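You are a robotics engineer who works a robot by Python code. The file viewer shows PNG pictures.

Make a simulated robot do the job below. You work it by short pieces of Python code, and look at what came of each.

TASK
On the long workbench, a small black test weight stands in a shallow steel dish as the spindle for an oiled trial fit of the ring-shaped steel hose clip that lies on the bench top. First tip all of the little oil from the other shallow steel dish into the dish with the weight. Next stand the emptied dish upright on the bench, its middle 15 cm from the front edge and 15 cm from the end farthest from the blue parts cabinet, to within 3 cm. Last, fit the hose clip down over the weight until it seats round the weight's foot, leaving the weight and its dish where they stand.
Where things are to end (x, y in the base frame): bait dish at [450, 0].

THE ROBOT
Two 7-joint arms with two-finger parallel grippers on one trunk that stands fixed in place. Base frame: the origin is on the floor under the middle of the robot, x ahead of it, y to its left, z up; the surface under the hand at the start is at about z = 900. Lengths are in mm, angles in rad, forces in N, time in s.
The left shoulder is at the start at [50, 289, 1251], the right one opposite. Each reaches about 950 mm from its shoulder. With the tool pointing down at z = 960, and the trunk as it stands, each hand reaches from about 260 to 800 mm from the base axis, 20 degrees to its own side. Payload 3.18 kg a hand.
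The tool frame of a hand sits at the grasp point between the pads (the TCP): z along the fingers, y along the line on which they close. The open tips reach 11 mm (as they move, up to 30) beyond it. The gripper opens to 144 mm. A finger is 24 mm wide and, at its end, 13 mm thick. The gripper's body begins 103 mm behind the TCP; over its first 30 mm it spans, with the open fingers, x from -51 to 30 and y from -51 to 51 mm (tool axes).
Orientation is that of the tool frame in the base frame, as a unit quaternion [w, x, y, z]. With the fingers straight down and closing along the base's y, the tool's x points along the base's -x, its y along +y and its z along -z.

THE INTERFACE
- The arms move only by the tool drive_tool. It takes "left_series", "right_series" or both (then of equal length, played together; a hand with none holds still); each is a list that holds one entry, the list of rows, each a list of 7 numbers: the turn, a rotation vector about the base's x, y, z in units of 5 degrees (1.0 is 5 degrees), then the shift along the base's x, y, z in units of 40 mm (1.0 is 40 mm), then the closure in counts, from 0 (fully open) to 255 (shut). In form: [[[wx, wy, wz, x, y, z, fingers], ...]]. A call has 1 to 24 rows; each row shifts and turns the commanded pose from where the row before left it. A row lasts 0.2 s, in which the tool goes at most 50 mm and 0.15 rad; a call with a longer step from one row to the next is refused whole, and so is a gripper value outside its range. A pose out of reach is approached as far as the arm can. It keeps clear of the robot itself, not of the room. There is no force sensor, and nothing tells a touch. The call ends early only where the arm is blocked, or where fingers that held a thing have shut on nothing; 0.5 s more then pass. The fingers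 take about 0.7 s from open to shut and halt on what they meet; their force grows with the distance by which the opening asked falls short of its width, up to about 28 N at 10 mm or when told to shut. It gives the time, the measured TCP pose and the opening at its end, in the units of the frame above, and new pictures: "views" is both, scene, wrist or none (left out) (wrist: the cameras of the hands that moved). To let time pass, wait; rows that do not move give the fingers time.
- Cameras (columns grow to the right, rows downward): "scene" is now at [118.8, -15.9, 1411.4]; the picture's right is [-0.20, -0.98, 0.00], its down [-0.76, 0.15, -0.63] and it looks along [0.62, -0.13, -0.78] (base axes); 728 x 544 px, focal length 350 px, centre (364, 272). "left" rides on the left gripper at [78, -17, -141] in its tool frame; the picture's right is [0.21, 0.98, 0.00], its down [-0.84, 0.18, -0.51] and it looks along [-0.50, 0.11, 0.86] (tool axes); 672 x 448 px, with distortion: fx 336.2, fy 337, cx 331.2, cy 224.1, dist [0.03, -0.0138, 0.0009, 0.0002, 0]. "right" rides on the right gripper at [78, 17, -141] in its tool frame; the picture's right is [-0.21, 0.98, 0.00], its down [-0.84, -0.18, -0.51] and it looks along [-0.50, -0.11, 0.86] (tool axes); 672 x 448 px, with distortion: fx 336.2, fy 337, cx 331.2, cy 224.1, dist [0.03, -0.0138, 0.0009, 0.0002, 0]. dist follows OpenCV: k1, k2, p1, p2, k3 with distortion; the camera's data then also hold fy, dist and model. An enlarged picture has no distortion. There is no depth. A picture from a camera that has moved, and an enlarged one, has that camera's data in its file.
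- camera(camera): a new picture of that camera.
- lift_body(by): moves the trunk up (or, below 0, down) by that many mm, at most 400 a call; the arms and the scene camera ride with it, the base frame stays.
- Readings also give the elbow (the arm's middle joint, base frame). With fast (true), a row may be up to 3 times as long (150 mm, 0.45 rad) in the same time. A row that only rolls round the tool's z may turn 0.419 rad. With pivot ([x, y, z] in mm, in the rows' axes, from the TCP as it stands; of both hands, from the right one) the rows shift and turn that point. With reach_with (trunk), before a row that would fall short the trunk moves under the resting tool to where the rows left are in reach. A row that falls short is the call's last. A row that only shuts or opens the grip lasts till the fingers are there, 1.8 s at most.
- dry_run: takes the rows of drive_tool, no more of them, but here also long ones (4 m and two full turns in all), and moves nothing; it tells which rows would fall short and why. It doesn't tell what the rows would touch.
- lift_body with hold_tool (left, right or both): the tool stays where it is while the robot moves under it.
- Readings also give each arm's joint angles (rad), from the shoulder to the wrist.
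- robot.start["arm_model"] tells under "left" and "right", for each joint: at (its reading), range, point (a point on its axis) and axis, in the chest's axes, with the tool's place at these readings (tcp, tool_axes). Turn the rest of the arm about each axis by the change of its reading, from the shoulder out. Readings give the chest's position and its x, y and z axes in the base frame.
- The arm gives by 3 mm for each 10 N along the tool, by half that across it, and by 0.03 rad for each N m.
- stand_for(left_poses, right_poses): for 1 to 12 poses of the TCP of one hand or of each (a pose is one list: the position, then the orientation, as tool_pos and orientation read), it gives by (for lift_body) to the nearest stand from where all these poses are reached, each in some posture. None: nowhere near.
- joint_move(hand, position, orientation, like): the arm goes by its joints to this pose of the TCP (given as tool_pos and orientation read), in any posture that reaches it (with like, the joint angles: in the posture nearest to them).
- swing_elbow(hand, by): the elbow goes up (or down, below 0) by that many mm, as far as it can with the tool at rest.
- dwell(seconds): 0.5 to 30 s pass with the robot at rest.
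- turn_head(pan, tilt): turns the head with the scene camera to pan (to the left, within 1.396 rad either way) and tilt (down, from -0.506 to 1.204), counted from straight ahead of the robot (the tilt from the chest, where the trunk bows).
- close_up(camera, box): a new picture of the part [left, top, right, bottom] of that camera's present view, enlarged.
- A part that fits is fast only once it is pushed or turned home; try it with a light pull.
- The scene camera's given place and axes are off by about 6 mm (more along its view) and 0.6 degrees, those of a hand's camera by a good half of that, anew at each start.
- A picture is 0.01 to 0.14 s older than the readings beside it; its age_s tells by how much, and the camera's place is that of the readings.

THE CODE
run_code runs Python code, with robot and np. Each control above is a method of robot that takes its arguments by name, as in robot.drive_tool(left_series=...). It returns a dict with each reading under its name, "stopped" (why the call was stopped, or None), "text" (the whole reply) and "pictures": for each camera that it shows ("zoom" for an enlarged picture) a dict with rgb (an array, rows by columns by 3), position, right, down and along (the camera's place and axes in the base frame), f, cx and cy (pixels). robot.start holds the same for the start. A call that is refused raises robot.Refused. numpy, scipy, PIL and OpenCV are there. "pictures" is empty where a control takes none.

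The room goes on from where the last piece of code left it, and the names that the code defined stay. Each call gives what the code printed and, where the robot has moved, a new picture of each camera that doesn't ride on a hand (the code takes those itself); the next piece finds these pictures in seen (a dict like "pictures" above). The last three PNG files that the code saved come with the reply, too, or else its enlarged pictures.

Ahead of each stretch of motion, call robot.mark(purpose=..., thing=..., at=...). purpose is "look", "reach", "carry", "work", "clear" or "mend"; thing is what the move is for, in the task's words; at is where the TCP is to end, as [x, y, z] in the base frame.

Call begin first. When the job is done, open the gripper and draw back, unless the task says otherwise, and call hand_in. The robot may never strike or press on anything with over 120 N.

Request:
begin()

```text
The code runs in /workdir/runs/start0.
time_s: 0.0
left_tool_pos: [407.4, 94.1, 1260.7]
left_orientation: [0.0, 0.0, 1.0, -0.001]
left_grip_width: 144.0
left_joint angles: [2.145, 0.442, -1.503, 1.805, -1.738, 2.159, -2.459]
left_elbow: [337.7, 419.0, 1438.1]
right_tool_pos: [367.9, -199.5, 1240.9]
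right_orientation: [0.0, 0.001, 1.0, -0.001]
right_grip_width: 143.5
right_joint angles: [1.913, 0.719, -1.21, 2.079, -2.009, 2.492, -2.611]
right_elbow: [321.6, -505.0, 1357.0]
trunk travel left (down, up): [-330.0, 40.0]
chest position: [29.9, -0.2, 1251.1]
chest axes: [[1.0, -0.0004, -0.0005], [0.0004, 1.0, 0.0], [0.0005, 0.0, 1.0]]
head pan, tilt: [-0.199, 0.888]
at 0 s; pictures: scene
```

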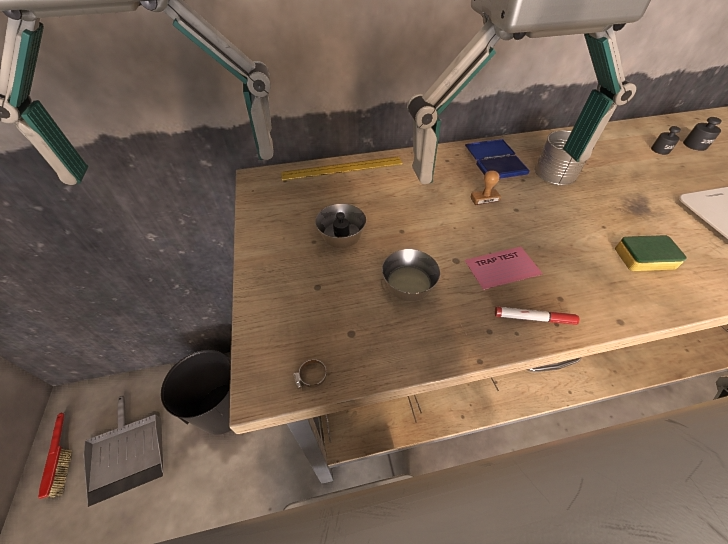

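```python
import json
print({k:(v if k!='pictures' else None) for k,v in robot.start.items()})
p=robot.start['pictures']['scene']
print({k:v for k,v in p.items() if k!='rgb'})
from PIL import Image
def save(p,name):
    Image.fromarray(p['rgb']).save(name)
Z={}
for name,box in dict(a=[300,185,390,255],b=[365,235,455,305],c=[275,345,355,405]).items():
    r=robot.close_up(camera='scene',box=box)
    Z[name]=r['pictures']['zoom']
    print({k:v for k,v in Z[name].items() if k!='rgb'},Z[name]['rgb'].shape)
    save(Z[name],name+'.png')
```

```text
{'stopped': None, 'text': 'time_s: 0.0\nleft_tool_pos: [407.4, 94.1, 1260.7]\nleft_orientation: [0.0, 0.0, 1.0, -0.001]\nleft_grip_width: 144.0\nleft_joint angles: [2.145, 0.442, -1.503, 1.805, -1.738, 2.159, -2.459]\nleft_elbow: [337.7, 419.0, 1438.1]\nright_tool_pos: [367.9, -199.5, 1240.9]\nright_orientation: [0.0, 0.001, 1.0, -0.001]\nright_grip_width: 143.5\nright_joint angles: [1.913, 0.719, -1.21, 2.079, -2.009, 2.492, -2.611]\nright_elbow: [321.6, -505.0, 1357.0]\ntrunk travel left (down, up): [-330.0, 40.0]\nchest position: [29.9, -0.2, 1251.1]\nchest axes: [[1.0, -0.0004, -0.0005], [0.0004, 1.0, 0.0], [0.0005, 0.0, 1.0]]\nhead pan, tilt: [-0.199, 0.888]', 'time_s': 0.0, 'left_tool_pos': [407.4, 94.1, 1260.7], 'left_orientation': [0.0, 0.0, 1.0, -0.001], 'left_grip_width': 144.0, 'left_joint angles': [2.145, 0.442, -1.503, 1.805, -1.738, 2.159, -2.459], 'left_elbow': [337.7, 419.0, 1438.1], 'right_tool_pos': [367.9, -199.5, 1240.9], 'right_orientation': [0.0, 0.001, 1.0, -0.001], 'right_grip_width': 143.5, 'right_joint angles': [1.913, 0.719, -1.21, 2.079, -2.009, 2.492, -2.611], 'right_elbow': [321.6, -505.0, 1357.0], 'trunk travel left (down, up)': [-330.0, 40.0], 'chest position': [29.9, -0.2, 1251.1], 'chest axes': [[1.0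, -0.0004, -0.0005], [0.0004, 1.0, 0.0], [0.0005, 0.0, 1.0]], 'head pan, tilt': [-0.199, 0.888], 'pictures': None, 'arm_model': {'left': {'at': [2.14449, 0.44209, -1.50308, 1.80432, -1.738, 2.15827, -2.45952], 'range': [[-1.15192, 2.96706], [-0.40143, 2.56563], [-2.56563, 2.56563], [0.03491, 2.51327], [-2.86234, 2.86234], [-2.86234, 2.86234], [-3.00197, 3.00197]], 'point': [[20.0, 215.6, 0.0], [20.0, 288.6, 0.0], [102.9, 335.3, 53.6], [306.4, 416.1, 187.6], [346.6, 317.6, 222.5], [378.0, 94.6, 260.7], [378.1, 94.5, 205.7]], 'axis': [[0.0, -1.0, 0.0], [-0.5427, 0.0, 0.84], [-0.7592, -0.4279, -0.4905], [0.5657, -0.0611, -0.8223], [-0.1375, 0.9763, -0.1671], [0.544, 0.6744, 0.4993], [-0.0005, 0.0017, 1.0]], 'slides': [False, False, False, False, False, False, False], 'tcp': [378.2, 94.1, 9.7], 'tool_axes': [[-1.0, -0.0024, -0.0005], [-0.0024, 1.0, -0.0017], [0.0005, -0.0017, -1.0]]}, 'right': {'at': [1.9134, 0.7189, -1.21039, 2.07956, -2.00852, 2.4932, -2.61154], 'range': [[-1.15192, 2.96706], [-0.40143, 2.56563], [-2.56563, 2.56563], [0.03491, 2.51327], [-2.86234, 2.86234], [-2.86234, 2.86234], [-3.00197, 3.00197]], 'point': [[20.0, -215.6, 0.0], [20.0, -288.6, 0.0], [97.4, -360.5, 27.6], [292.5, -506.3, 108.9], [325.1, -412.9, 161.4], [338.4, -199.1, 240.9], [338.4, -199.1, 185.9]], 'axis': [[0.0, -1.0, 0.0], [0.336, 0.0, -0.9419], [0.7088, -0.6585, 0.2528], [-0.5331, -0.2654, 0.8033], [0.0582, 0.9358, 0.3478], [-0.4371, 0.7475, -0.5001], [0.0004, 0.0003, -1.0]], 'slides': [False, False, False, False, False, False, False], 'tcp': [338.5, -199.0, -10.1], 'tool_axes': [[-1.0, 0.0007, -0.0004], [0.0007, 1.0, 0.0003], [0.0004, 0.0003, -1.0]]}}}
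{'position': array([ 118.8,  -15.9, 1411.4]), 'right': array([-0.1985, -0.9801,  0.    ]), 'down': array([-0.7601,  0.1539, -0.6313]), 'along': array([ 0.6187, -0.1253, -0.7756]), 'f': 350.5, 'cx': 364.0, 'cy': 272.0, 'age_s': 0.02}
{'position': array([ 118.8,  -15.9, 1411.4]), 'right': array([-0.1985, -0.9801,  0.    ]), 'down': array([-0.7601,  0.1539, -0.6313]), 'along': array([ 0.6187, -0.1253, -0.7756]), 'f': 2723.8, 'cx': 511.7, 'cy': 676.1, 'age_s': 0.02} (544, 728, 3)
{'position': array([ 118.8,  -15.9, 1411.4]), 'right': array([-0.1985, -0.9801,  0.    ]), 'down': array([-0.7601,  0.1539, -0.6313]), 'along': array([ 0.6187, -0.1253, -0.7756]), 'f': 2723.8, 'cx': 6.5, 'cy': 287.5, 'age_s': 0.02} (544, 728, 3)
{'position': array([ 118.8,  -15.9, 1411.4]), 'right': array([-0.1985, -0.9801,  0.    ]), 'down': array([-0.7601,  0.1539, -0.6313]), 'along': array([ 0.6187, -0.1253, -0.7756]), 'f': 3177.8, 'cx': 808.3, 'cy': -661.9, 'age_s': 0.02} (544, 728, 3)
at 0 s; pictures: a.png, b.png, c.png
```

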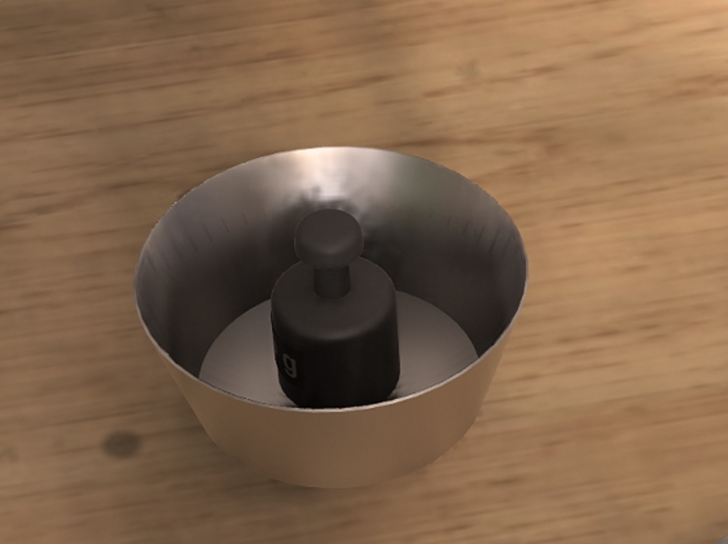

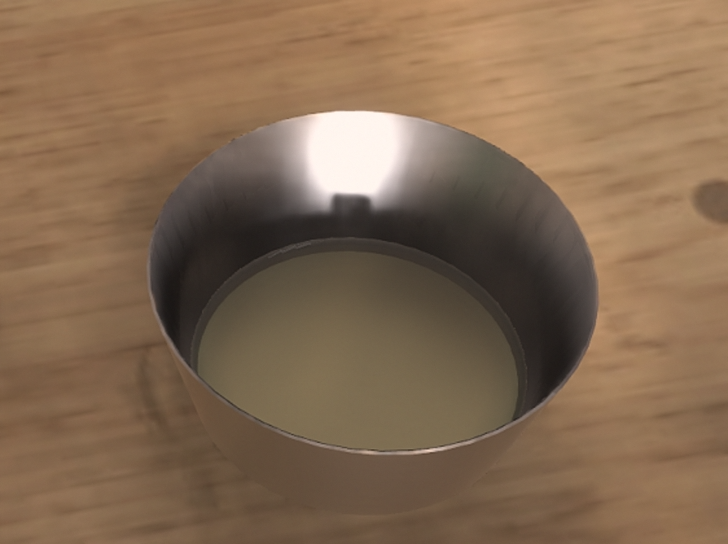

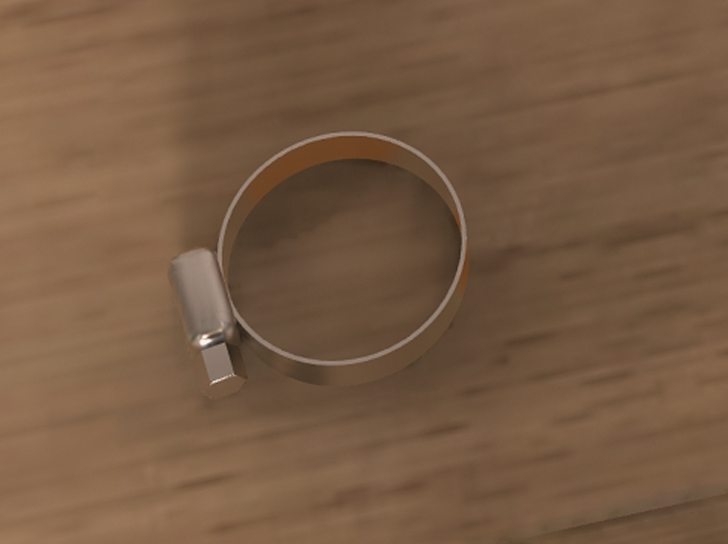

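```python
S0=robot.start['pictures']['scene']
def ray(p,u,v):
    x=(u-p['cx'])/p['f']; y=(v-p['cy'])/p.get('fy',p['f'])
    if p.get('dist') is not None:
        import cv2
        K=np.array([[p['f'],0,p['cx']],[0,p['fy'],p['cy']],[0,0,1]])
        x,y=cv2.undistortPoints(np.array([[[u,v]]],float),K,np.array(p['dist']))[0,0]
    d=p['along']+x*p['right']+y*p['down']
    return d/np.linalg.norm(d)
def onz(p,u,v,z):
    d=ray(p,u,v); return p['position']+d*(z-p['position'][2])/d[2]
for n,(u,v) in dict(FL=(230,427),BL=(236,169),FR=(727,315),BR=(727,106),clip=(312,373),oil=(411,282),w=(341,232)).items():
    print(n,onz(S0,u,v,900).round(1))
H0={}
for c in ['left','right']:
    r=robot.camera(camera=c); H0[c]=r['pictures'][c]; save(H0[c],c+'.png')
    print({k:v for k,v in H0[c].items() if k!='rgb'})
```

```text
FL [292.6 138.  900. ]
BL [911.4 146.5 900. ]
FR [ 310.6 -688.2  900. ]
BR [  948.3 -1317.7   900. ]
clip [348.   18.5 900. ]
oil [ 486.4 -178.5  900. ]
w [641. -73. 900.]
{'position': array([ 329.6,   77.5, 1401.6]), 'right': array([-0.2116,  0.9774, -0.0013]), 'down': array([0.8409, 0.1827, 0.5095]), 'along': array([ 0.4982,  0.1067, -0.8605]), 'f': 336.2, 'cx': 331.2, 'cy': 224.1, 'fy': 337.0, 'dist': array([ 0.03  , -0.0138,  0.0009,  0.0002,  0.    ]), 'model': 'radial', 'age_s': 0.044}
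{'position': array([ 288.8, -183.6, 1380.6]), 'right': array([0.2099, 0.9777, 0.0015]), 'down': array([ 0.8427, -0.1817,  0.5068]), 'along': array([ 0.4957, -0.1051, -0.8621]), 'f': 336.2, 'cx': 331.2, 'cy': 224.1, 'fy': 337.0, 'dist': array([ 0.03  , -0.0138,  0.0009,  0.0002,  0.    ]), 'model': 'radial', 'age_s': 0.018}
at 0 s; pictures: left.png, right.png
```

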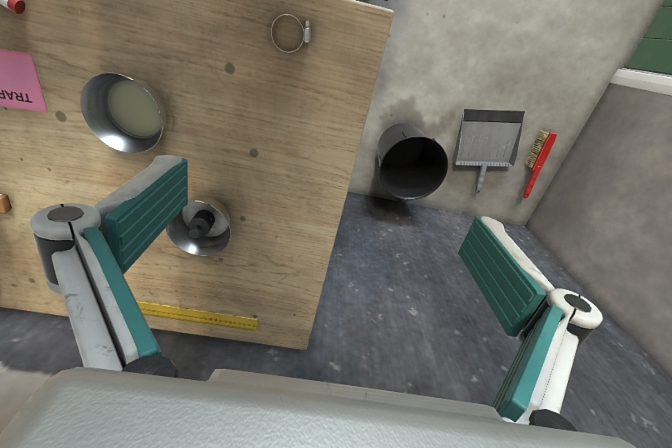

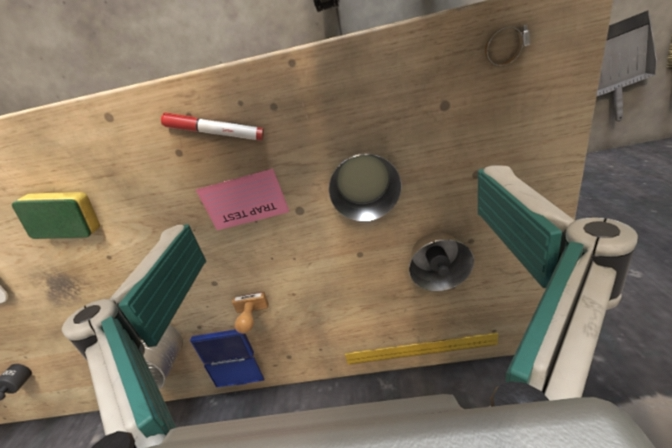

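```python
def zoom(cam,box,name):
    r=robot.close_up(camera=cam,box=box); z=r['pictures']['zoom']; Z[name]=z; save(z,name+'.png'); return z
zoom('right',[390,225,495,300],'ra'); zoom('right',[310,148,420,228],'rb'); zoom('right',[470,15,550,75],'rc')
for n in ['ra','rb','rc']: print({k:v for k,v in Z[n].items() if k!='rgb'},Z[n]['rgb'].shape)
```

```text
{'position': array([ 288.8, -183.6, 1380.6]), 'right': array([0.2099, 0.9777, 0.0015]), 'down': array([ 0.8427, -0.1817,  0.5068]), 'along': array([ 0.4957, -0.1051, -0.8621]), 'f': 2016.8, 'cx': -328.1, 'cy': -5.0, 'age_s': 0.018} (448, 672, 3)
{'position': array([ 288.8, -183.6, 1380.6]), 'right': array([0.2099, 0.9777, 0.0015]), 'down': array([ 0.8427, -0.1817,  0.5068]), 'along': array([ 0.4957, -0.1051, -0.8621]), 'f': 1889.8, 'cx': 146.5, 'cy': 426.1, 'age_s': 0.018} (448, 672, 3)
{'position': array([ 288.8, -183.6, 1380.6]), 'right': array([0.2099, 0.9777, 0.0015]), 'down': array([ 0.8427, -0.1817,  0.5068]), 'along': array([ 0.4957, -0.1051, -0.8621]), 'f': 2539.5, 'cx': -998.3, 'cy': 1559.0, 'age_s': 0.018} (448, 672, 3)
at 0 s; pictures: ra.png, rb.png, rc.png
```

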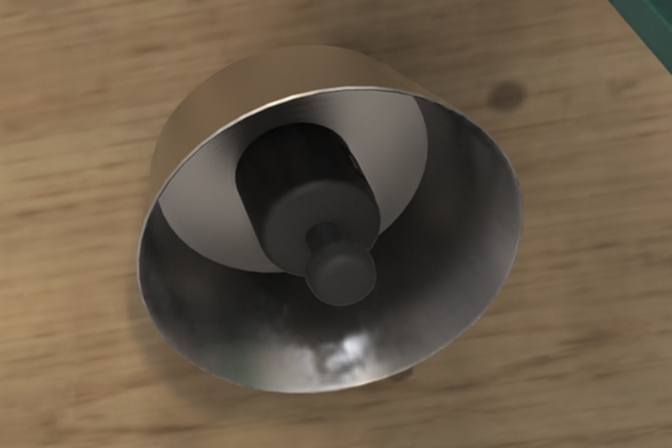

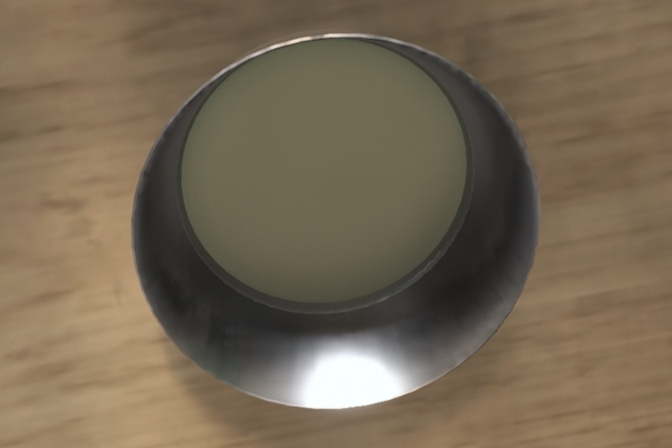

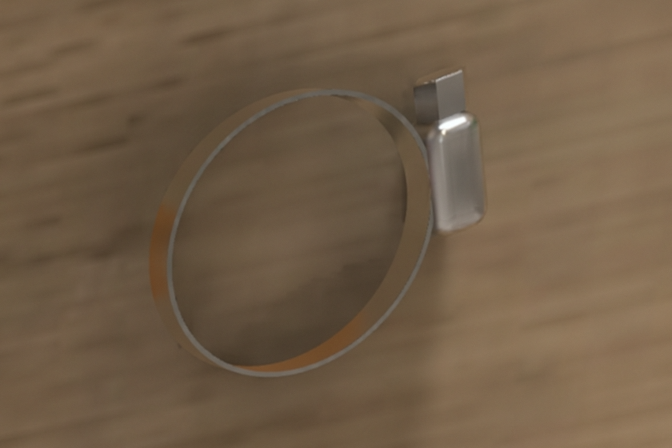

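```python
zoom('left',[150,190,255,265],'la'); zoom('left',[60,62,190,162],'lb'); zoom('left',[250,5,330,62],'lc')
for n in ['la','lb','lc']: print({k:v for k,v in Z[n].items() if k!='rgb'},Z[n]['rgb'].shape)
```

```text
{'position': array([ 329.6,   77.5, 1401.6]), 'right': array([-0.2116,  0.9774, -0.0013]), 'down': array([0.8409, 0.1827, 0.5095]), 'along': array([ 0.4982,  0.1067, -0.8605]), 'f': 2016.8, 'cx': 1103.5, 'cy': 203.7, 'age_s': 0.044} (448, 672, 3)
{'position': array([ 329.6,   77.5, 1401.6]), 'right': array([-0.2116,  0.9774, -0.0013]), 'down': array([0.8409, 0.1827, 0.5095]), 'along': array([ 0.4982,  0.1067, -0.8605]), 'f': 1519.6, 'cx': 1257.1, 'cy': 725.1, 'age_s': 0.044} (448, 672, 3)
{'position': array([ 329.6,   77.5, 1401.6]), 'right': array([-0.2116,  0.9774, -0.0013]), 'down': array([0.8409, 0.1827, 0.5095]), 'along': array([ 0.4982,  0.1067, -0.8605]), 'f': 2690.0, 'cx': 663.5, 'cy': 1734.3, 'age_s': 0.044} (448, 672, 3)
at 0 s; pictures: la.png, lb.png, lc.png
```

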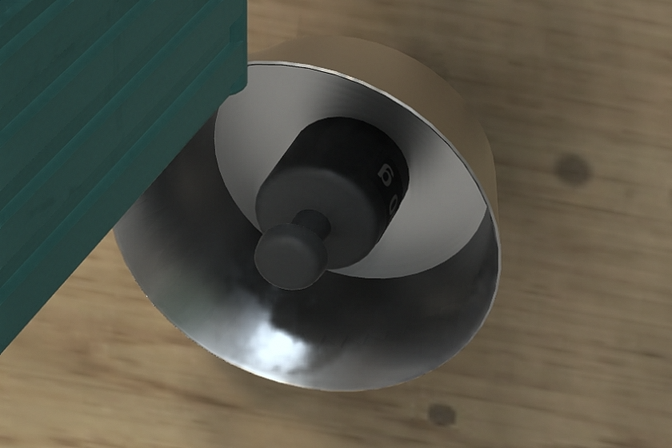

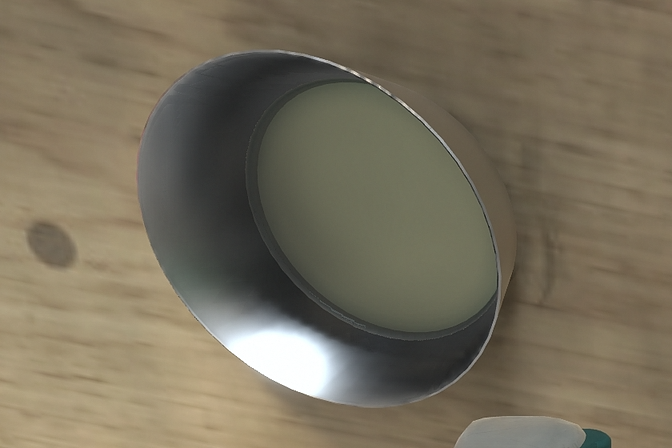

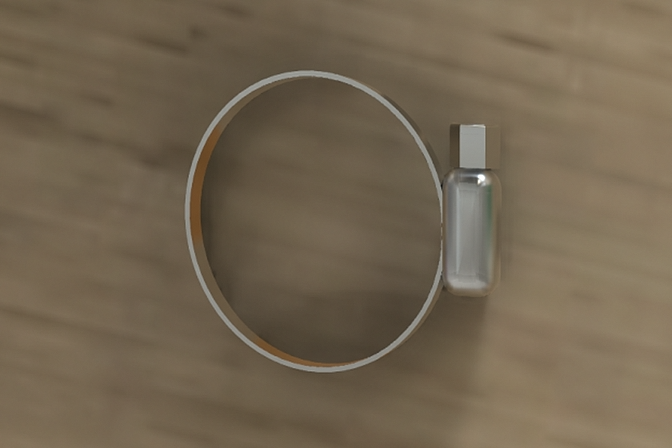

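```python
from scipy.optimize import least_squares
from scipy.spatial.transform import Rotation as Rot
pts={
'wrim':{'a':[(135,280),(160,219),(220,173),(330,147),(440,165),(505,213),(528,268),(500,337),(440,384),(330,410),(230,394),(165,354)],
        'ra':[(138,262),(160,195),(220,129),(297,96),(370,87),(450,108),(505,158),(522,215),(500,289),(430,356),(310,393),(220,377),(160,331)],
        'la':[(260,62),(340,76),(420,118),(480,190),(501,255),(480,327),(420,374),(340,391),(250,372),(180,328),(130,266)]},
'orim':{'b':[(148,270),(175,190),(240,137),(355,110),(470,134),(560,200),(599,295),(570,372),(500,430),(400,453),(290,437),(200,381),(160,320)],
        'rb':[(132,230),(155,143),(230,67),(335,34),(440,57),(515,127),(540,215),(510,305),(430,382),(330,409),(230,384),(160,320)],
        'lb':[(138,175),(160,98),(210,60),(265,50),(370,79),(450,150),(492,225),(501,290),(480,355),(430,395),(370,407),(280,380),(190,307),(150,235)]},
'clip':{'c':[(218,255),(240,190),(290,146),(355,131),(420,153),(460,205),(467,240),(450,297),(400,347),(335,365),(270,350),(230,303)],
        'rc':[(167,262),(185,192),(240,125),(325,89),(390,106),(425,150),(434,210),(410,283),(350,346),(270,377),(210,358),(178,315)],
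        'lc':[(184,215),(200,143),(250,86),(308,70),(380,94),(428,150),(444,222),(430,300),(385,353),(325,373),(250,350),(203,287)]},
'wbot':{'ra':[(160,205),(185,241),(225,265),(270,272),(385,228),(415,190),(428,145),(416,100)],
        'la':[(215,130),(222,180),(255,230),(340,273),(385,278),(440,266),(475,240),(487,210)],
        'a':[(200,375),(220,335),(265,303),(405,293),(450,319),(477,355)]},
'oil':{'rb':[(177,180),(195,250),(250,297),(320,313),(400,292),(455,237),(473,170),(455,98)],
       'b':[(191,350),(210,300),(270,254),(345,237),(430,252),(495,303),(526,370)],
       'lb':[(246,170),(265,110),(330,80),(270,255),(340,318),(420,341),(470,325)]},
'obot':{'rb':[(181,175),(200,243),(250,286),(320,303),(400,283),(450,231),(467,165),(450,100),(400,55),(330,38),(250,58),(200,110)],
       'b':[(197,360),(215,310),(270,266),(345,251),(430,267),(492,315),(519,380)],
       'lb':[(258,170),(275,115),(335,84),(280,248),(345,310),(420,332),(470,318)]},
}
def fitc(obs,z0=940,fixz=None):
    def res(q):
        z=q[3] if fixz is None else fixz
        o=[]
        for n,l in obs.items():
            for u,v in l:
                P=onz(Z[n],u,v,z); o.append(np.hypot(P[0]-q[0],P[1]-q[1])-q[2])
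        return o
    n=list(obs)[0]; c=np.mean([onz(Z[n],u,v,z0) for u,v in obs[n]],0)
    s=least_squares(res,[c[0],c[1],40,z0]); return s.x.round(1),np.std(s.fun).round(2)
for k,o in pts.items():
    q,e=fitc(o); print(k,q,e)
    oh={n:l for n,l in o.items() if len(n)==2}
    q,e=fitc(oh); print('   hands',q,e)
    for n in o: print('    ',n,fitc({n:o[n]},fixz=q[3]))
def tri(obs):
    A=np.zeros((3,3));b=np.zeros(3)
    for p,u,v in obs:
        d=ray(p,u,v);M=np.eye(3)-np.outer(d,d);A+=M;b+=M@p['position']
    X=np.linalg.solve(A,b)
    return X.round(1),[round(np.linalg.norm(np.cross(X-p['position'],ray(p,u,v))),1) for p,u,v in obs]
print('knot',tri([(Z['ra'],506,95),(Z['la'],572,169)]),tri([(Z['ra'],506,95),(Z['la'],572,169),(Z['a'],121,443)]))
print('knob',tri([(Z['ra'],340,273),(Z['la'],291,256)]),tri([(Z['ra'],340,273),(Z['la'],291,256),(Z['a'],328,238)]))
print('hex',tri([(Z['rc'],462,70),(Z['lc'],485,125)]),tri([(Z['rc'],462,70),(Z['lc'],485,125),(Z['c'],210,383)]))
```

```text
wrim [671.  -76.1  53.6 914.3] 5.83
   hands [661.5 -75.6  52.4 931.7] 2.9
     a (array([642.5, -74.4,  50.2, 940. ]), np.float64(0.34))
     ra (array([665.3, -76.5,  53. , 940. ]), np.float64(0.34))
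     la (array([657.6, -75. ,  52.2, 940. ]), np.float64(0.34))
orim [ 498.4 -179.2   52.9  923.9] 2.71
   hands [ 497.3 -177.5   52.6  930.8] 1.99
     b (array([ 489.7, -176.2,   50.8,  940. ]), np.float64(0.3))
     rb (array([ 500.2, -178.1,   52.8,  940. ]), np.float64(0.32))
     lb (array([ 494.7, -176.8,   52.4,  940. ]), np.float64(0.27))
clip [353.9  22.4  21.6 898.7] 3.6
   hands [355.5  23.9  21.4 904. ] 1.85
     c (array([347.5,  17.2,  20.5, 940. ]), np.float64(0.17))
     rc (array([358.2,  23.6,  21.4, 940. ]), np.float64(0.2))
     lc (array([352.9,  24.4,  21.2, 940. ]), np.float64(0.23))
wbot [666.1 -76.5  38.9 883.7] 5.11
   hands [662.3 -76.1  39.4 891.6] 2.41
     ra (array([665.6, -76.3,  39.8, 940. ]), np.float64(0.19))
     la (array([658. , -75. ,  39.8, 940. ]), np.float64(0.44))
     a (array([643.1, -75. ,  38.1, 940. ]), np.float64(0.19))
oil [ 498.7 -179.3   42.   887.8] 2.96
   hands [ 497.4 -177.6   41.2  897.4] 1.81
     rb (array([ 500.2, -177.9,   41. ,  940. ]), np.float64(0.26))
     b (array([ 489.1, -176.3,   39.7,  940. ]), np.float64(0.37))
     lb (array([ 495.1, -176.7,   40.7,  940. ]), np.float64(0.32))
obot [ 499.1 -178.9   38.9  887.5] 3.02
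   hands [ 497.7 -177.5   38.9  895.6] 1.92
     rb (array([ 499.6, -177.9,   39.6,  940. ]), np.float64(0.32))
     b (array([ 487.8, -176. ,   38.3,  940. ]), np.float64(0.19))
     lb (array([ 494.4, -175.7,   38.9,  940. ]), np.float64(0.16))
knot (array([650. , -13.8, 891.5]), [np.float64(3.2), np.float64(3.2)]) (array([654.7, -13.5, 878.5]), [np.float64(7.6), np.float64(1.7), np.float64(7.1)])
knob (array([660.9, -76.5, 943.5]), [np.float64(3.2), np.float64(3.2)]) (array([665.6, -76.7, 932.1]), [np.float64(7.2), np.float64(2.3), np.float64(6.9)])
hex (array([336.3,  48.3, 905.1]), [np.float64(2.8), np.float64(2.8)]) (array([334.8,  46.6, 898.7]), [np.float64(6.0), np.float64(2.2), np.float64(6.4)])
at 0 s; pictures: none, as the robot has not moved
```

```python
import cv2,time
def q2R(q): return Rot.from_quat([q[1],q[2],q[3],q[0]]).as_matrix()
def R2q(R):
    x=Rot.from_matrix(R).as_quat(); return [x[3],x[0],x[1],x[2]]
def camR(p):
    M=np.array([p['right'],p['down'],p['along']]).T
    U,_,Vt=np.linalg.svd(M); return U@Vt
def proj(p,X):
    X=np.atleast_2d(X); c=(X-p['position'])@camR(p)
    x=c[:,0]/c[:,2]; y=c[:,1]/c[:,2]
    if p.get('dist') is not None:
        k1,k2,p1,p2,k3=p['dist']; r2=np.minimum(x*x+y*y,3); g=1+k1*r2+k2*r2*r2
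        x,y=x*g+2*p1*x*y+p2*(r2+2*x*x), y*g+p1*(r2+2*y*y)+2*p2*x*y
    uv=np.stack([p['cx']+p['f']*x,p['cy']+p.get('fy',p['f'])*y],1); uv[c[:,2]<=0]=-1e5
    return uv
def tiles(cam,region,nx,ny):
    l,t,r,b=region; out=[]
    for i in range(nx):
        for j in range(ny):
            box=[l+(r-l)*i/nx,t+(b-t)*j/ny,l+(r-l)*(i+1)/nx,t+(b-t)*(j+1)/ny]
            out.append(robot.close_up(camera=cam,box=[int(round(x)) for x in box])['pictures']['zoom'])
    return out
X0,X1,Y0,Y1,RES=280,920,-480,170,0.5
gx,gy=np.meshgrid(np.arange(X1,X0,-RES),np.arange(Y1,Y0,-RES),indexing='ij')
def ortho(ts,z=900):
    G=np.stack([gx.ravel(),gy.ravel(),np.full(gx.size,z)],1)
    out=np.zeros(gx.shape+(3,),np.uint8)
    for p in ts:
        uv=proj(p,G).astype(np.float32)-0.5; h,w=p['rgb'].shape[:2]
        u=uv[:,0].reshape(gx.shape); v=uv[:,1].reshape(gx.shape)
        m=(u>=-0.5)&(u<=w-0.5)&(v>=-0.5)&(v<=h-0.5)
        im=cv2.remap(p['rgb'],u,v,cv2.INTER_LINEAR,borderMode=cv2.BORDER_REPLICATE); out[m]=im[m]
    return out
V={}
V['s0']=dict(cam='scene',t=[S0]+tiles('scene',[220,140,620,440],3,3))
V['l0']=dict(cam='left',t=[H0['left']]+tiles('left',[0,0,405,360],3,4))
V['r0']=dict(cam='right',t=[H0['right']]+tiles('right',[160,0,620,400],3,4))
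for k in V:
    V[k]['o']=ortho(V[k]['t']); Image.fromarray(V[k]['o']).save('o_'+k+'.png')
```

```text
at 0 s; pictures: o_s0.png, o_l0.png, o_r0.png
```

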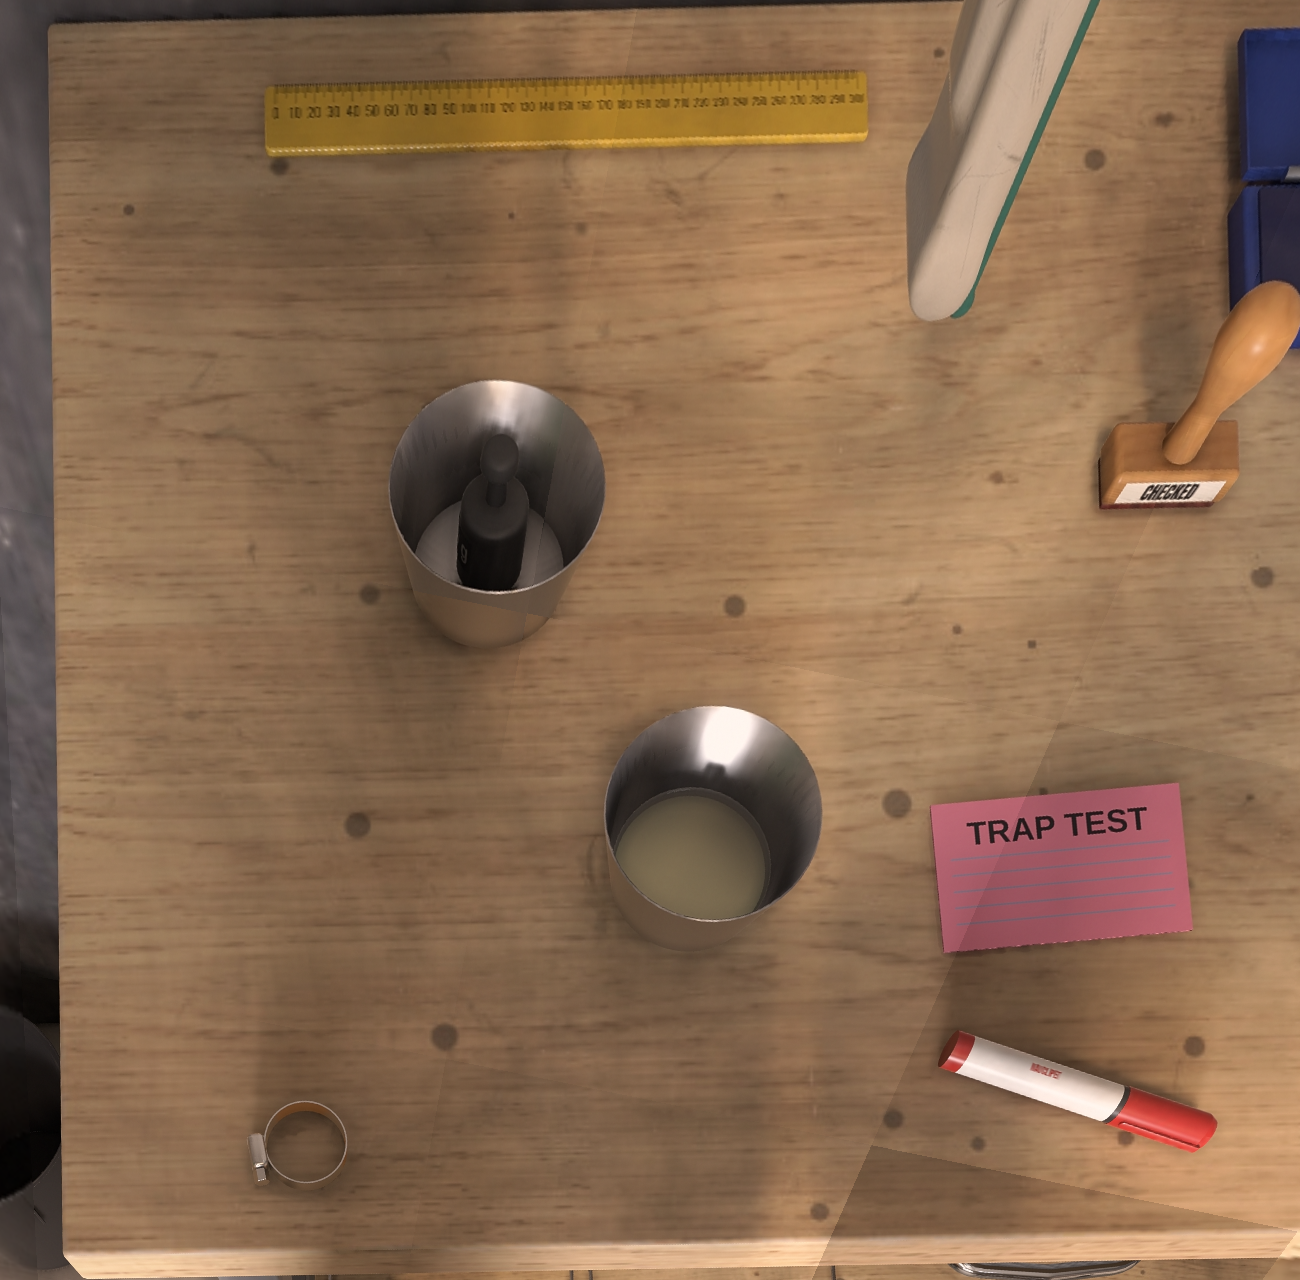

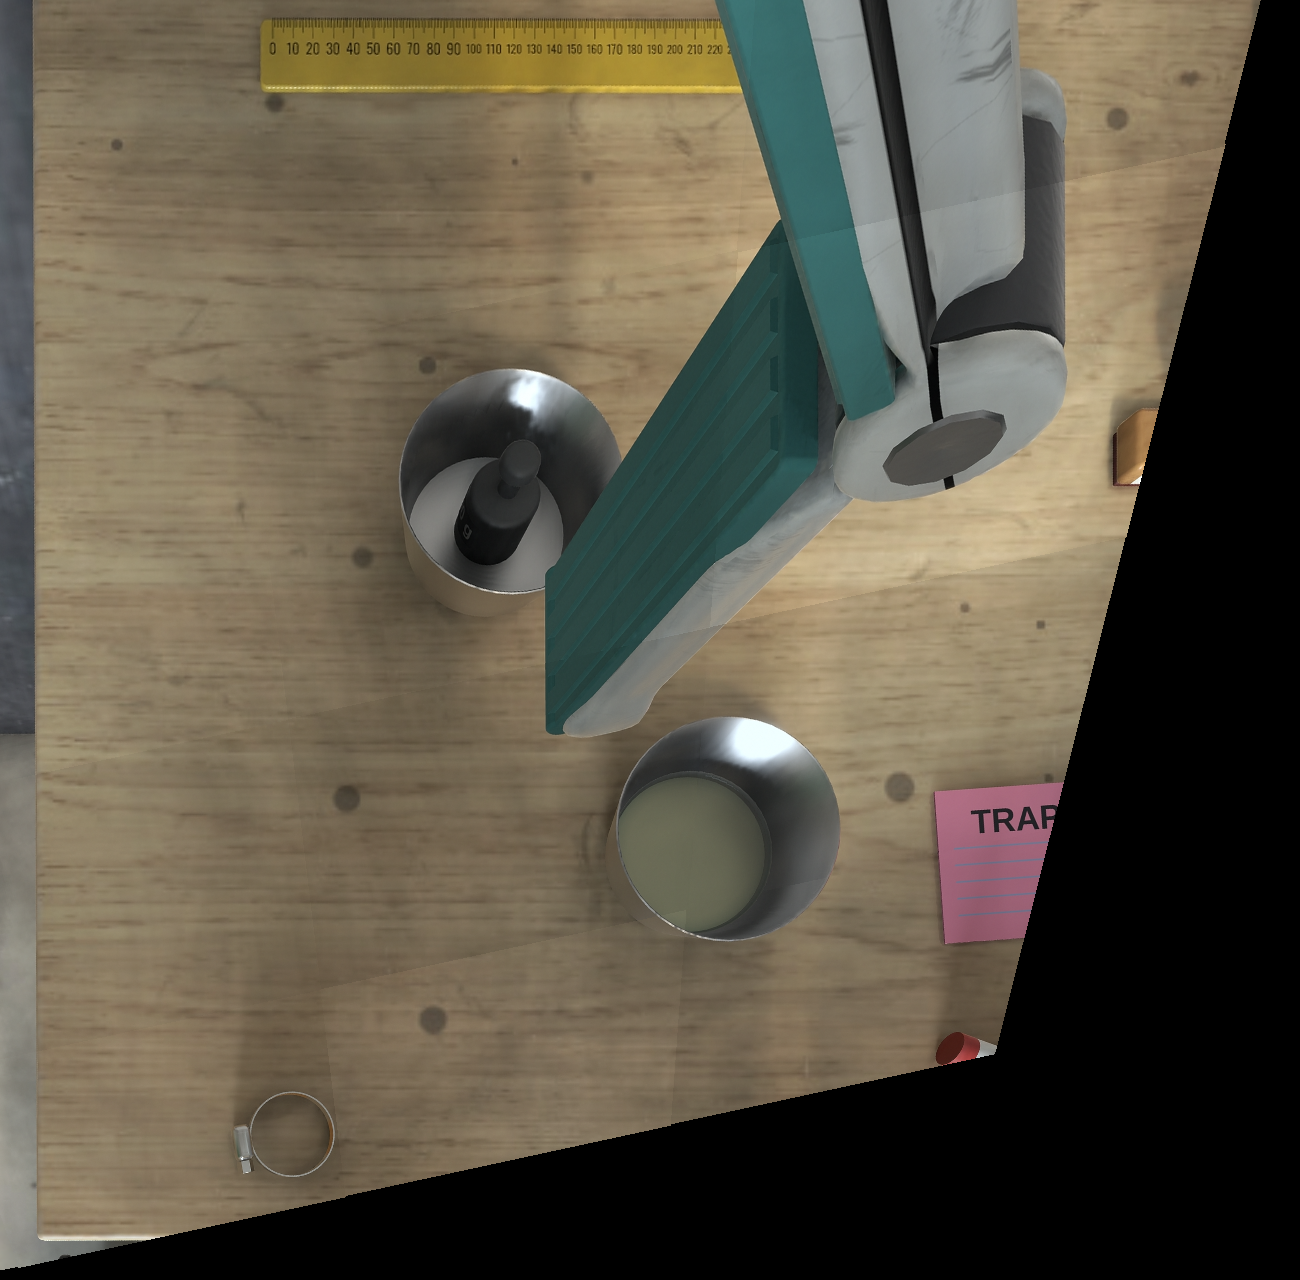

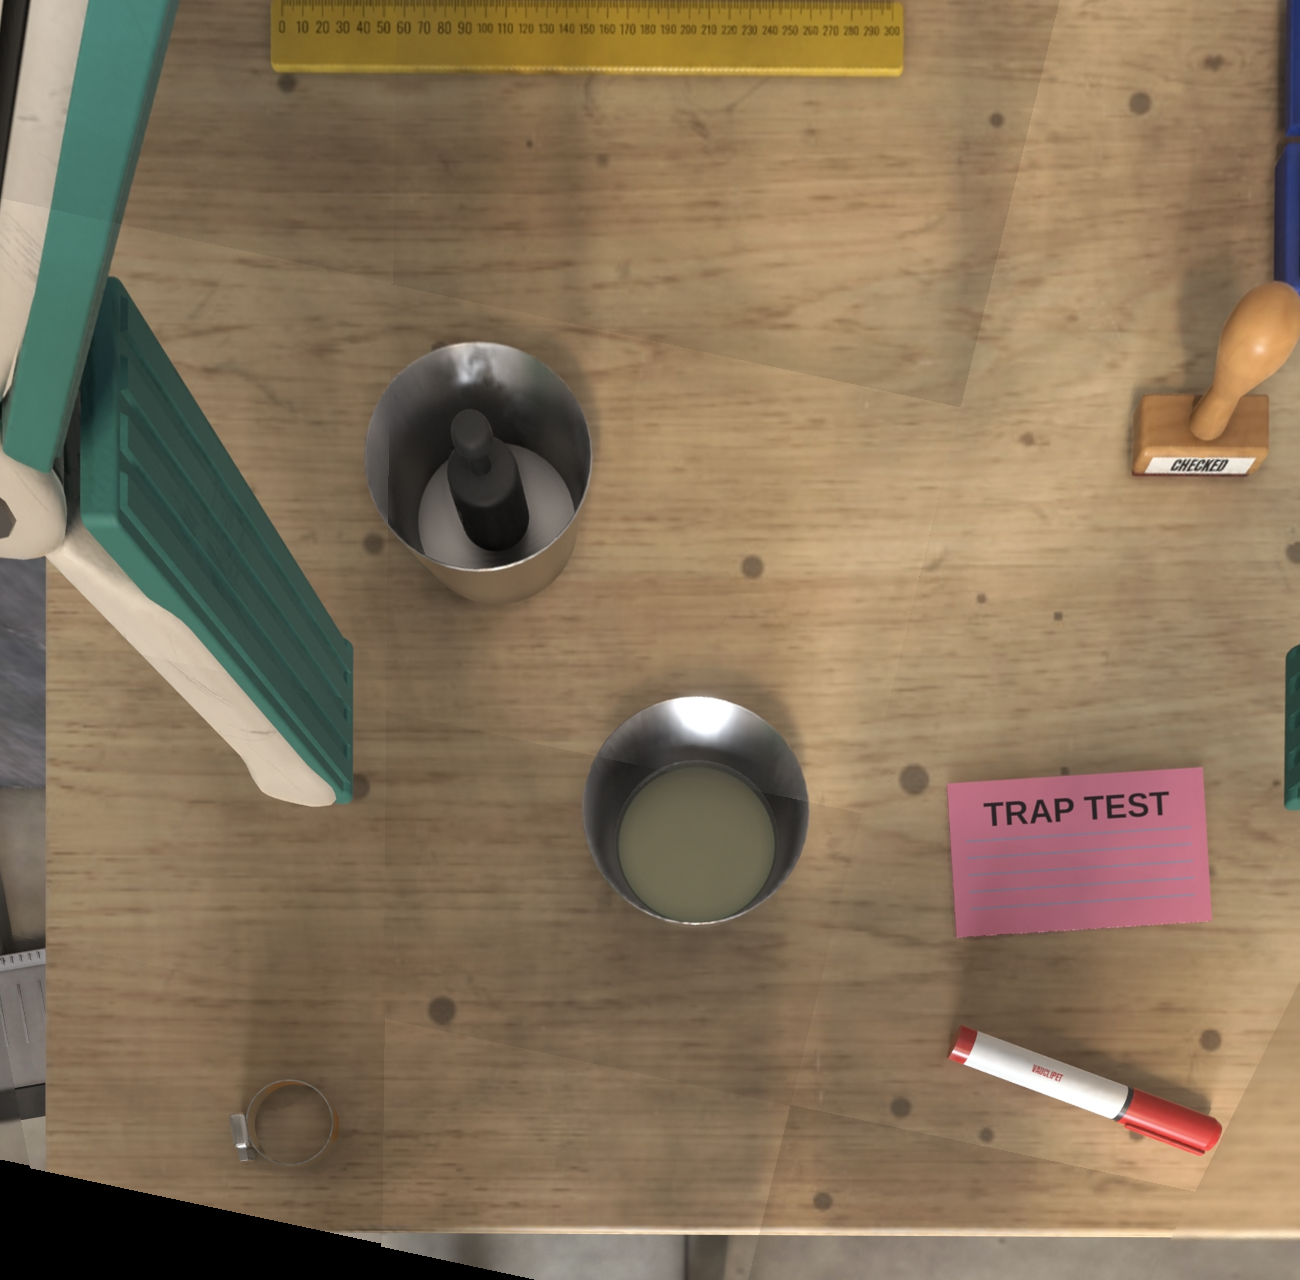

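```python
def hp(o):
    g=np.log(cv2.cvtColor(o,cv2.COLOR_RGB2GRAY).astype(np.float32)+10)
    return cv2.GaussianBlur(g,(0,0),1.5)-cv2.GaussianBlur(g,(0,0),8)
def woodmask(o):
    f=cv2.GaussianBlur(o,(0,0),1.5).astype(np.float32)+1
    r,g,b=f[...,0],f[...,1],f[...,2]
    return (r/b>1.25)&(r/b<2.3)&(r/g>1.06)&(r/g<1.5)&(r>45)&(gx>312)&(gy<135)
def match(a,b,S=90,W=24,step=40,thr=0.75):
    A,B=hp(V[a]['o']),hp(V[b]['o']); ma,mb=woodmask(V[a]['o']),woodmask(V[b]['o']); H,Wd=A.shape; o=[]
    for i in range(W,H-W,step):
        for j in range(W,Wd-W,step):
            if not ma[i-W:i+W,j-W:j+W].all(): continue
            i0,j0=max(0,i-W-S),max(0,j-W-S)
            r=cv2.matchTemplate(B[i0:i+W+S,j0:j+W+S],A[i-W:i+W,j-W:j+W],cv2.TM_CCOEFF_NORMED)
            _,m,_,(x,y)=cv2.minMaxLoc(r)
            if m<thr or x in(0,r.shape[1]-1) or y in(0,r.shape[0]-1): continue
            if not mb[i0+y:i0+y+2*W,j0+x:j0+x+2*W].all(): continue
            dx=0.5*(r[y,x-1]-r[y,x+1])/(r[y,x-1]-2*m+r[y,x+1]); dy=0.5*(r[y-1,x]-r[y+1,x])/(r[y-1,x]-2*m+r[y+1,x])
            o.append([X1-i*RES,Y1-j*RES,X1-(i0+y+dy+W)*RES,Y1-(j0+x+dx+W)*RES])
    o=np.array(o)
    if len(o)<8: print(a,b,'few',len(o)); return None
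    Hm,inl=cv2.findHomography(o[:,:2],o[:,2:],cv2.RANSAC,0.7); print(a,b,len(o),inl.sum()); return o[inl.ravel()>0]
M={}
for a,b in [('s0','l0'),('s0','r0'),('l0','r0')]: M[a,b]=match(a,b)
CAL={c:np.zeros(6) for c in ['scene','left','right']}
def fix(p,cam,c=None,extra=None):
    c=CAL[cam] if c is None else c
    if extra is not None: c=c+extra
    R=camR(p); R2=R@Rot.from_rotvec(c[:3]).as_matrix(); q=dict(p)
    q['position']=p['position']+R@c[3:]; q['right'],q['down'],q['along']=R2.T; return q
def remapxy(k,xy,c,z):
    p=V[k]['t'][0]; R=camR(p); d=(np.c_[xy,np.full(len(xy),900)]-p['position'])@R
    d=d@(R@Rot.from_rotvec(c[:3]).as_matrix()).T; o=p['position']+R@c[3:]
    return (o+d*((z-o[2])/d[:,2])[:,None])[:,:2]
px=lambda u,v:[X1-v*RES,Y1-u*RES]
edges=[('l0',px(38,1200),1,150),('l0',px(33.5,50),1,150),('r0',px(46,1100),1,150),('r0',px(46,620),1,150),('l0',px(100,1240),0,300),('r0',px(1100,1236),0,300),('r0',px(450,1233),0,300)]
def BA(useedges=True,sz=5):
    global TZ
    cams=['scene','left','right']; ks=list(V)
    def un(x): return {c:x[6*i:6*i+6]*[1e-3,1e-3,1e-3,1,1,1] for i,c in enumerate(cams)},x[18],{k:x[19+6*i:25+6*i]*[1e-3,1e-3,1e-3,1,1,1] for i,k in enumerate(ks)}
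    def res(x):
        C,z,E=un(x); o=[]
        for (a,b),m in M.items():
            if m is None: continue
            o.append(((remapxy(a,m[:,:2],C[V[a]['cam']]+E[a],z)-remapxy(b,m[:,2:],C[V[b]['cam']]+E[b],z))/0.3).ravel())
        n=sum(map(len,o))
        for c in cams:
            s=1 if c=='scene' else 0.55
            o.append(C[c]/(s*np.array([.008,.008,.008,5,5,8])))
        for k in ks: o.append(E[k]/np.array([.0015,.0015,.0015,.4,.4,.4]))
        o.append([(z-900)/sz])
        if useedges:
            o.append([(remapxy(k,np.array([xy]),C[V[k]['cam']]+E[k],z)[0,ax]-val)/1.5 for k,xy,ax,val in edges])
        res.n=n; return np.concatenate(o)
    x=np.zeros(19+6*len(ks)); x[18]=900
    s=least_squares(res,x,loss='soft_l1',f_scale=2); C,z,E=un(s.x)
    sd=np.sqrt(np.diag(np.linalg.inv(s.jac.T@s.jac)))
    print('rms',s.fun[:res.n].std()*0.3,'z',z,sd[18])
    for i,c in enumerate(cams): print(c,s.x[6*i:6*i+6].round(1),sd[6*i:6*i+6].round(1)); CAL[c]=C[c]
    for k in ks: V[k]['e']=E[k]
    print([round(remapxy(k,np.array([xy]),C[V[k]['cam']]+E[k],z)[0,ax],1) for k,xy,ax,val in edges]); TZ=z
BA(False); BA(True)
Zraw=dict(Z)
def refit():
    for n in ['a','b','c','ra','rb','rc','la','lb','lc']:
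        k={'r':'r0','l':'l0'}[n[0]] if len(n)==2 else 's0'
        Z[n]=fix(Zraw[n],V[k]['cam'],extra=V[k]['e'])
    for k,o in pts.items(): print(k,fitc(o))
    print('knob',tri([(Z['ra'],340,273),(Z['la'],291,256),(Z['a'],328,238)]))
    print('hex',tri([(Z['rc'],462,70),(Z['lc'],485,125),(Z['c'],210,383)]))
refit()
```

```text
s0 l0 344 332
s0 r0 467 438
l0 r0 312 302
rms 0.1346122021067614 z 987.9485979088633 18.022016051682755
scene [ 10.4   2.3  16.8  -3.8 -25.2  17.6] [1.5 2.6 3.  5.1 5.8 6.5]
left [  3.7  -3.5  -0.2 -22.8  -8.6   0.3] [1.5 2.2 3.  6.5 3.5 3.1]
right [ 6.4  1.2 -6.3 26.3 -2.2  0.6] [1.5 2.1 3.2 7.3 2.8 3.1]
[np.float64(111.8), np.float64(112.5), np.float64(111.2), np.float64(111.5), np.float64(301.9), np.float64(301.6), np.float64(301.1)]
rms 0.15561713353682347 z 924.9715671669745 10.138342009335812
scene [ 10.4   1.6  16.  -15.   -5.7  -2.7] [1.5 2.  2.3 3.9 2.7 3.3]
left [ 3.7 -2.9 -1.   3.9 -1.1  3.7] [1.5 1.8 2.2 1.7 1.6 2.5]
right [ 6.4  1.8 -7.2 20.9 -4.6  1.5] [1.5 1.8 2.3 6.5 1.8 2.6]
[np.float64(148.9), np.float64(150.4), np.float64(148.2), np.float64(148.8), np.float64(300.3), np.float64(300.5), np.float64(299.5)]
wrim (array([631.5, -61.7,  48.4, 962.8]), np.float64(0.28))
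orim (array([ 481. , -156. ,   48.5,  962.6]), np.float64(0.33))
clip (array([349.8,  30.2,  19.8, 934. ]), np.float64(0.22))
wbot (array([631.8, -61.7,  36.7, 925.4]), np.float64(0.36))
oil (array([ 481.2, -156. ,   37.7,  931. ]), np.float64(0.31))
obot (array([ 481.2, -156. ,   36.4,  927.8]), np.float64(0.28))
knob (array([631.3, -61.7, 973.7]), [np.float64(0.3), np.float64(0.2), np.float64(0.4)])
hex (array([331.8,  52.9, 934.2]), [np.float64(0.1), np.float64(0.1), np.float64(0.2)])
at 0 s; pictures: none, as the robot has not moved
```

```python
def unmapxy(k,xy,c,z):
    p=V[k]['t'][0]; R=camR(p); o=p['position']+R@c[3:]
    d=(np.c_[xy,np.full(len(xy),z)]-o)@(R@Rot.from_rotvec(c[:3]).as_matrix())@R.T
    return (p['position']+d*((900-p['position'][2])/d[:,2])[:,None])[:,:2]
def BA(useedges=True,sz=5):
    global TZ
    cams=['scene','left','right']; ks=list(V)
    def un(x): return {c:x[6*i:6*i+6]*[1e-3,1e-3,1e-3,1,1,1] for i,c in enumerate(cams)},x[18],{k:x[19+6*i:25+6*i]*[1e-3,1e-3,1e-3,1,1,1] for i,k in enumerate(ks)}
    def res(x):
        C,z,E=un(x); o=[]
        for (a,b),m in M.items():
            if m is None: continue
            o.append(((m[:,:2]-unmapxy(a,remapxy(b,m[:,2:],C[V[b]['cam']]+E[b],z),C[V[a]['cam']]+E[a],z))/0.6).ravel())
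        n=sum(map(len,o))
        for c in cams:
            s=1 if c=='scene' else 0.55
            o.append(C[c]/(s*np.array([.008,.008,.008,5,5,8])))
        for k in ks: o.append(E[k]/np.array([.0015,.0015,.0015,.4,.4,.4]))
        o.append([(z-900)/sz])
        if useedges:
            o.append([(remapxy(k,np.array([xy]),C[V[k]['cam']]+E[k],z)[0,ax]-val)/1.5 for k,xy,ax,val in edges])
        res.n=n; return np.concatenate(o)
    x=np.zeros(19+6*len(ks)); x[18]=900
    s=least_squares(res,x); C,z,E=un(s.x)
    sd=np.sqrt(np.diag(np.linalg.inv(s.jac.T@s.jac)))
    print('rms',s.fun[:res.n].std()*0.6,'z',z,sd[18])
    for i,c in enumerate(cams): print(c,s.x[6*i:6*i+6].round(1),sd[6*i:6*i+6].round(1)); CAL[c]=C[c]
    for k in ks: V[k]['e']=E[k]
    print([float(round(remapxy(k,np.array([xy]),C[V[k]['cam']]+E[k],z)[0,ax],1)) for k,xy,ax,val in edges]); TZ=z
BA(False); BA(True,2); refit()
```

```text
rms 0.16030480579540216 z 899.2585457434384 4.149870283721888
scene [ 10.5   2.   16.3  -2.4  -1.4 -11.7] [1.6 2.4 2.7 2.  2.  3.3]
left [ 3.5 -3.3 -0.6 -1.8  0.5  1. ] [1.5 2.  2.7 2.1 2.  2.7]
right [ 6.2  1.4 -6.5  0.6 -1.1  1.3] [1.5 2.  2.7 2.2 1.9 2.7]
[147.3, 148.6, 146.6, 147.1, 299.8, 299.7, 298.9]
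rms 0.16033671612384323 z 899.094897944671 1.8493111683686847
scene [ 10.4   2.2  16.6  -4.4  -1.8 -12.8] [1.6 1.9 2.1 1.3 1.2 2.3]
left [ 3.5 -3.4 -0.2  0.2  1.8  0.6] [1.5 1.7 2.1 0.9 1.4 2. ]
right [ 6.2  1.3 -6.2  2.2 -0.7  0.5] [1.5 1.7 2.1 1.7 1.4 1.9]
[149.7, 150.7, 149.0, 149.4, 300.3, 300.0, 299.3]
wrim (array([652.4, -74.6,  51.4, 939.3]), np.float64(0.29))
orim (array([ 492.2, -174.7,   51.6,  939.2]), np.float64(0.35))
clip (array([352.9,  23.4,  21. , 908.7]), np.float64(0.23))
wbot (array([652.7, -74.6,  39. , 899.5]), np.float64(0.38))
oil (array([ 492.4, -174.8,   40.1,  905.5]), np.float64(0.33))
obot (array([ 492.4, -174.7,   38.7,  902.2]), np.float64(0.3))
knob (array([652.2, -74.6, 951. ]), [np.float64(0.3), np.float64(0.2), np.float64(0.4)])
hex (array([333.7,  47.6, 908.9]), [np.float64(0.1), np.float64(0.1), np.float64(0.2)])
at 0 s; pictures: none, as the robot has not moved
```

```python
zoom('scene',[390,0,660,200],'fr'); zoom('scene',[0,0,290,200],'fl'); zoom('left',[420,190,672,448],'flh')
```

```text
at 0 s; pictures: fr.png, fl.png, flh.png
```

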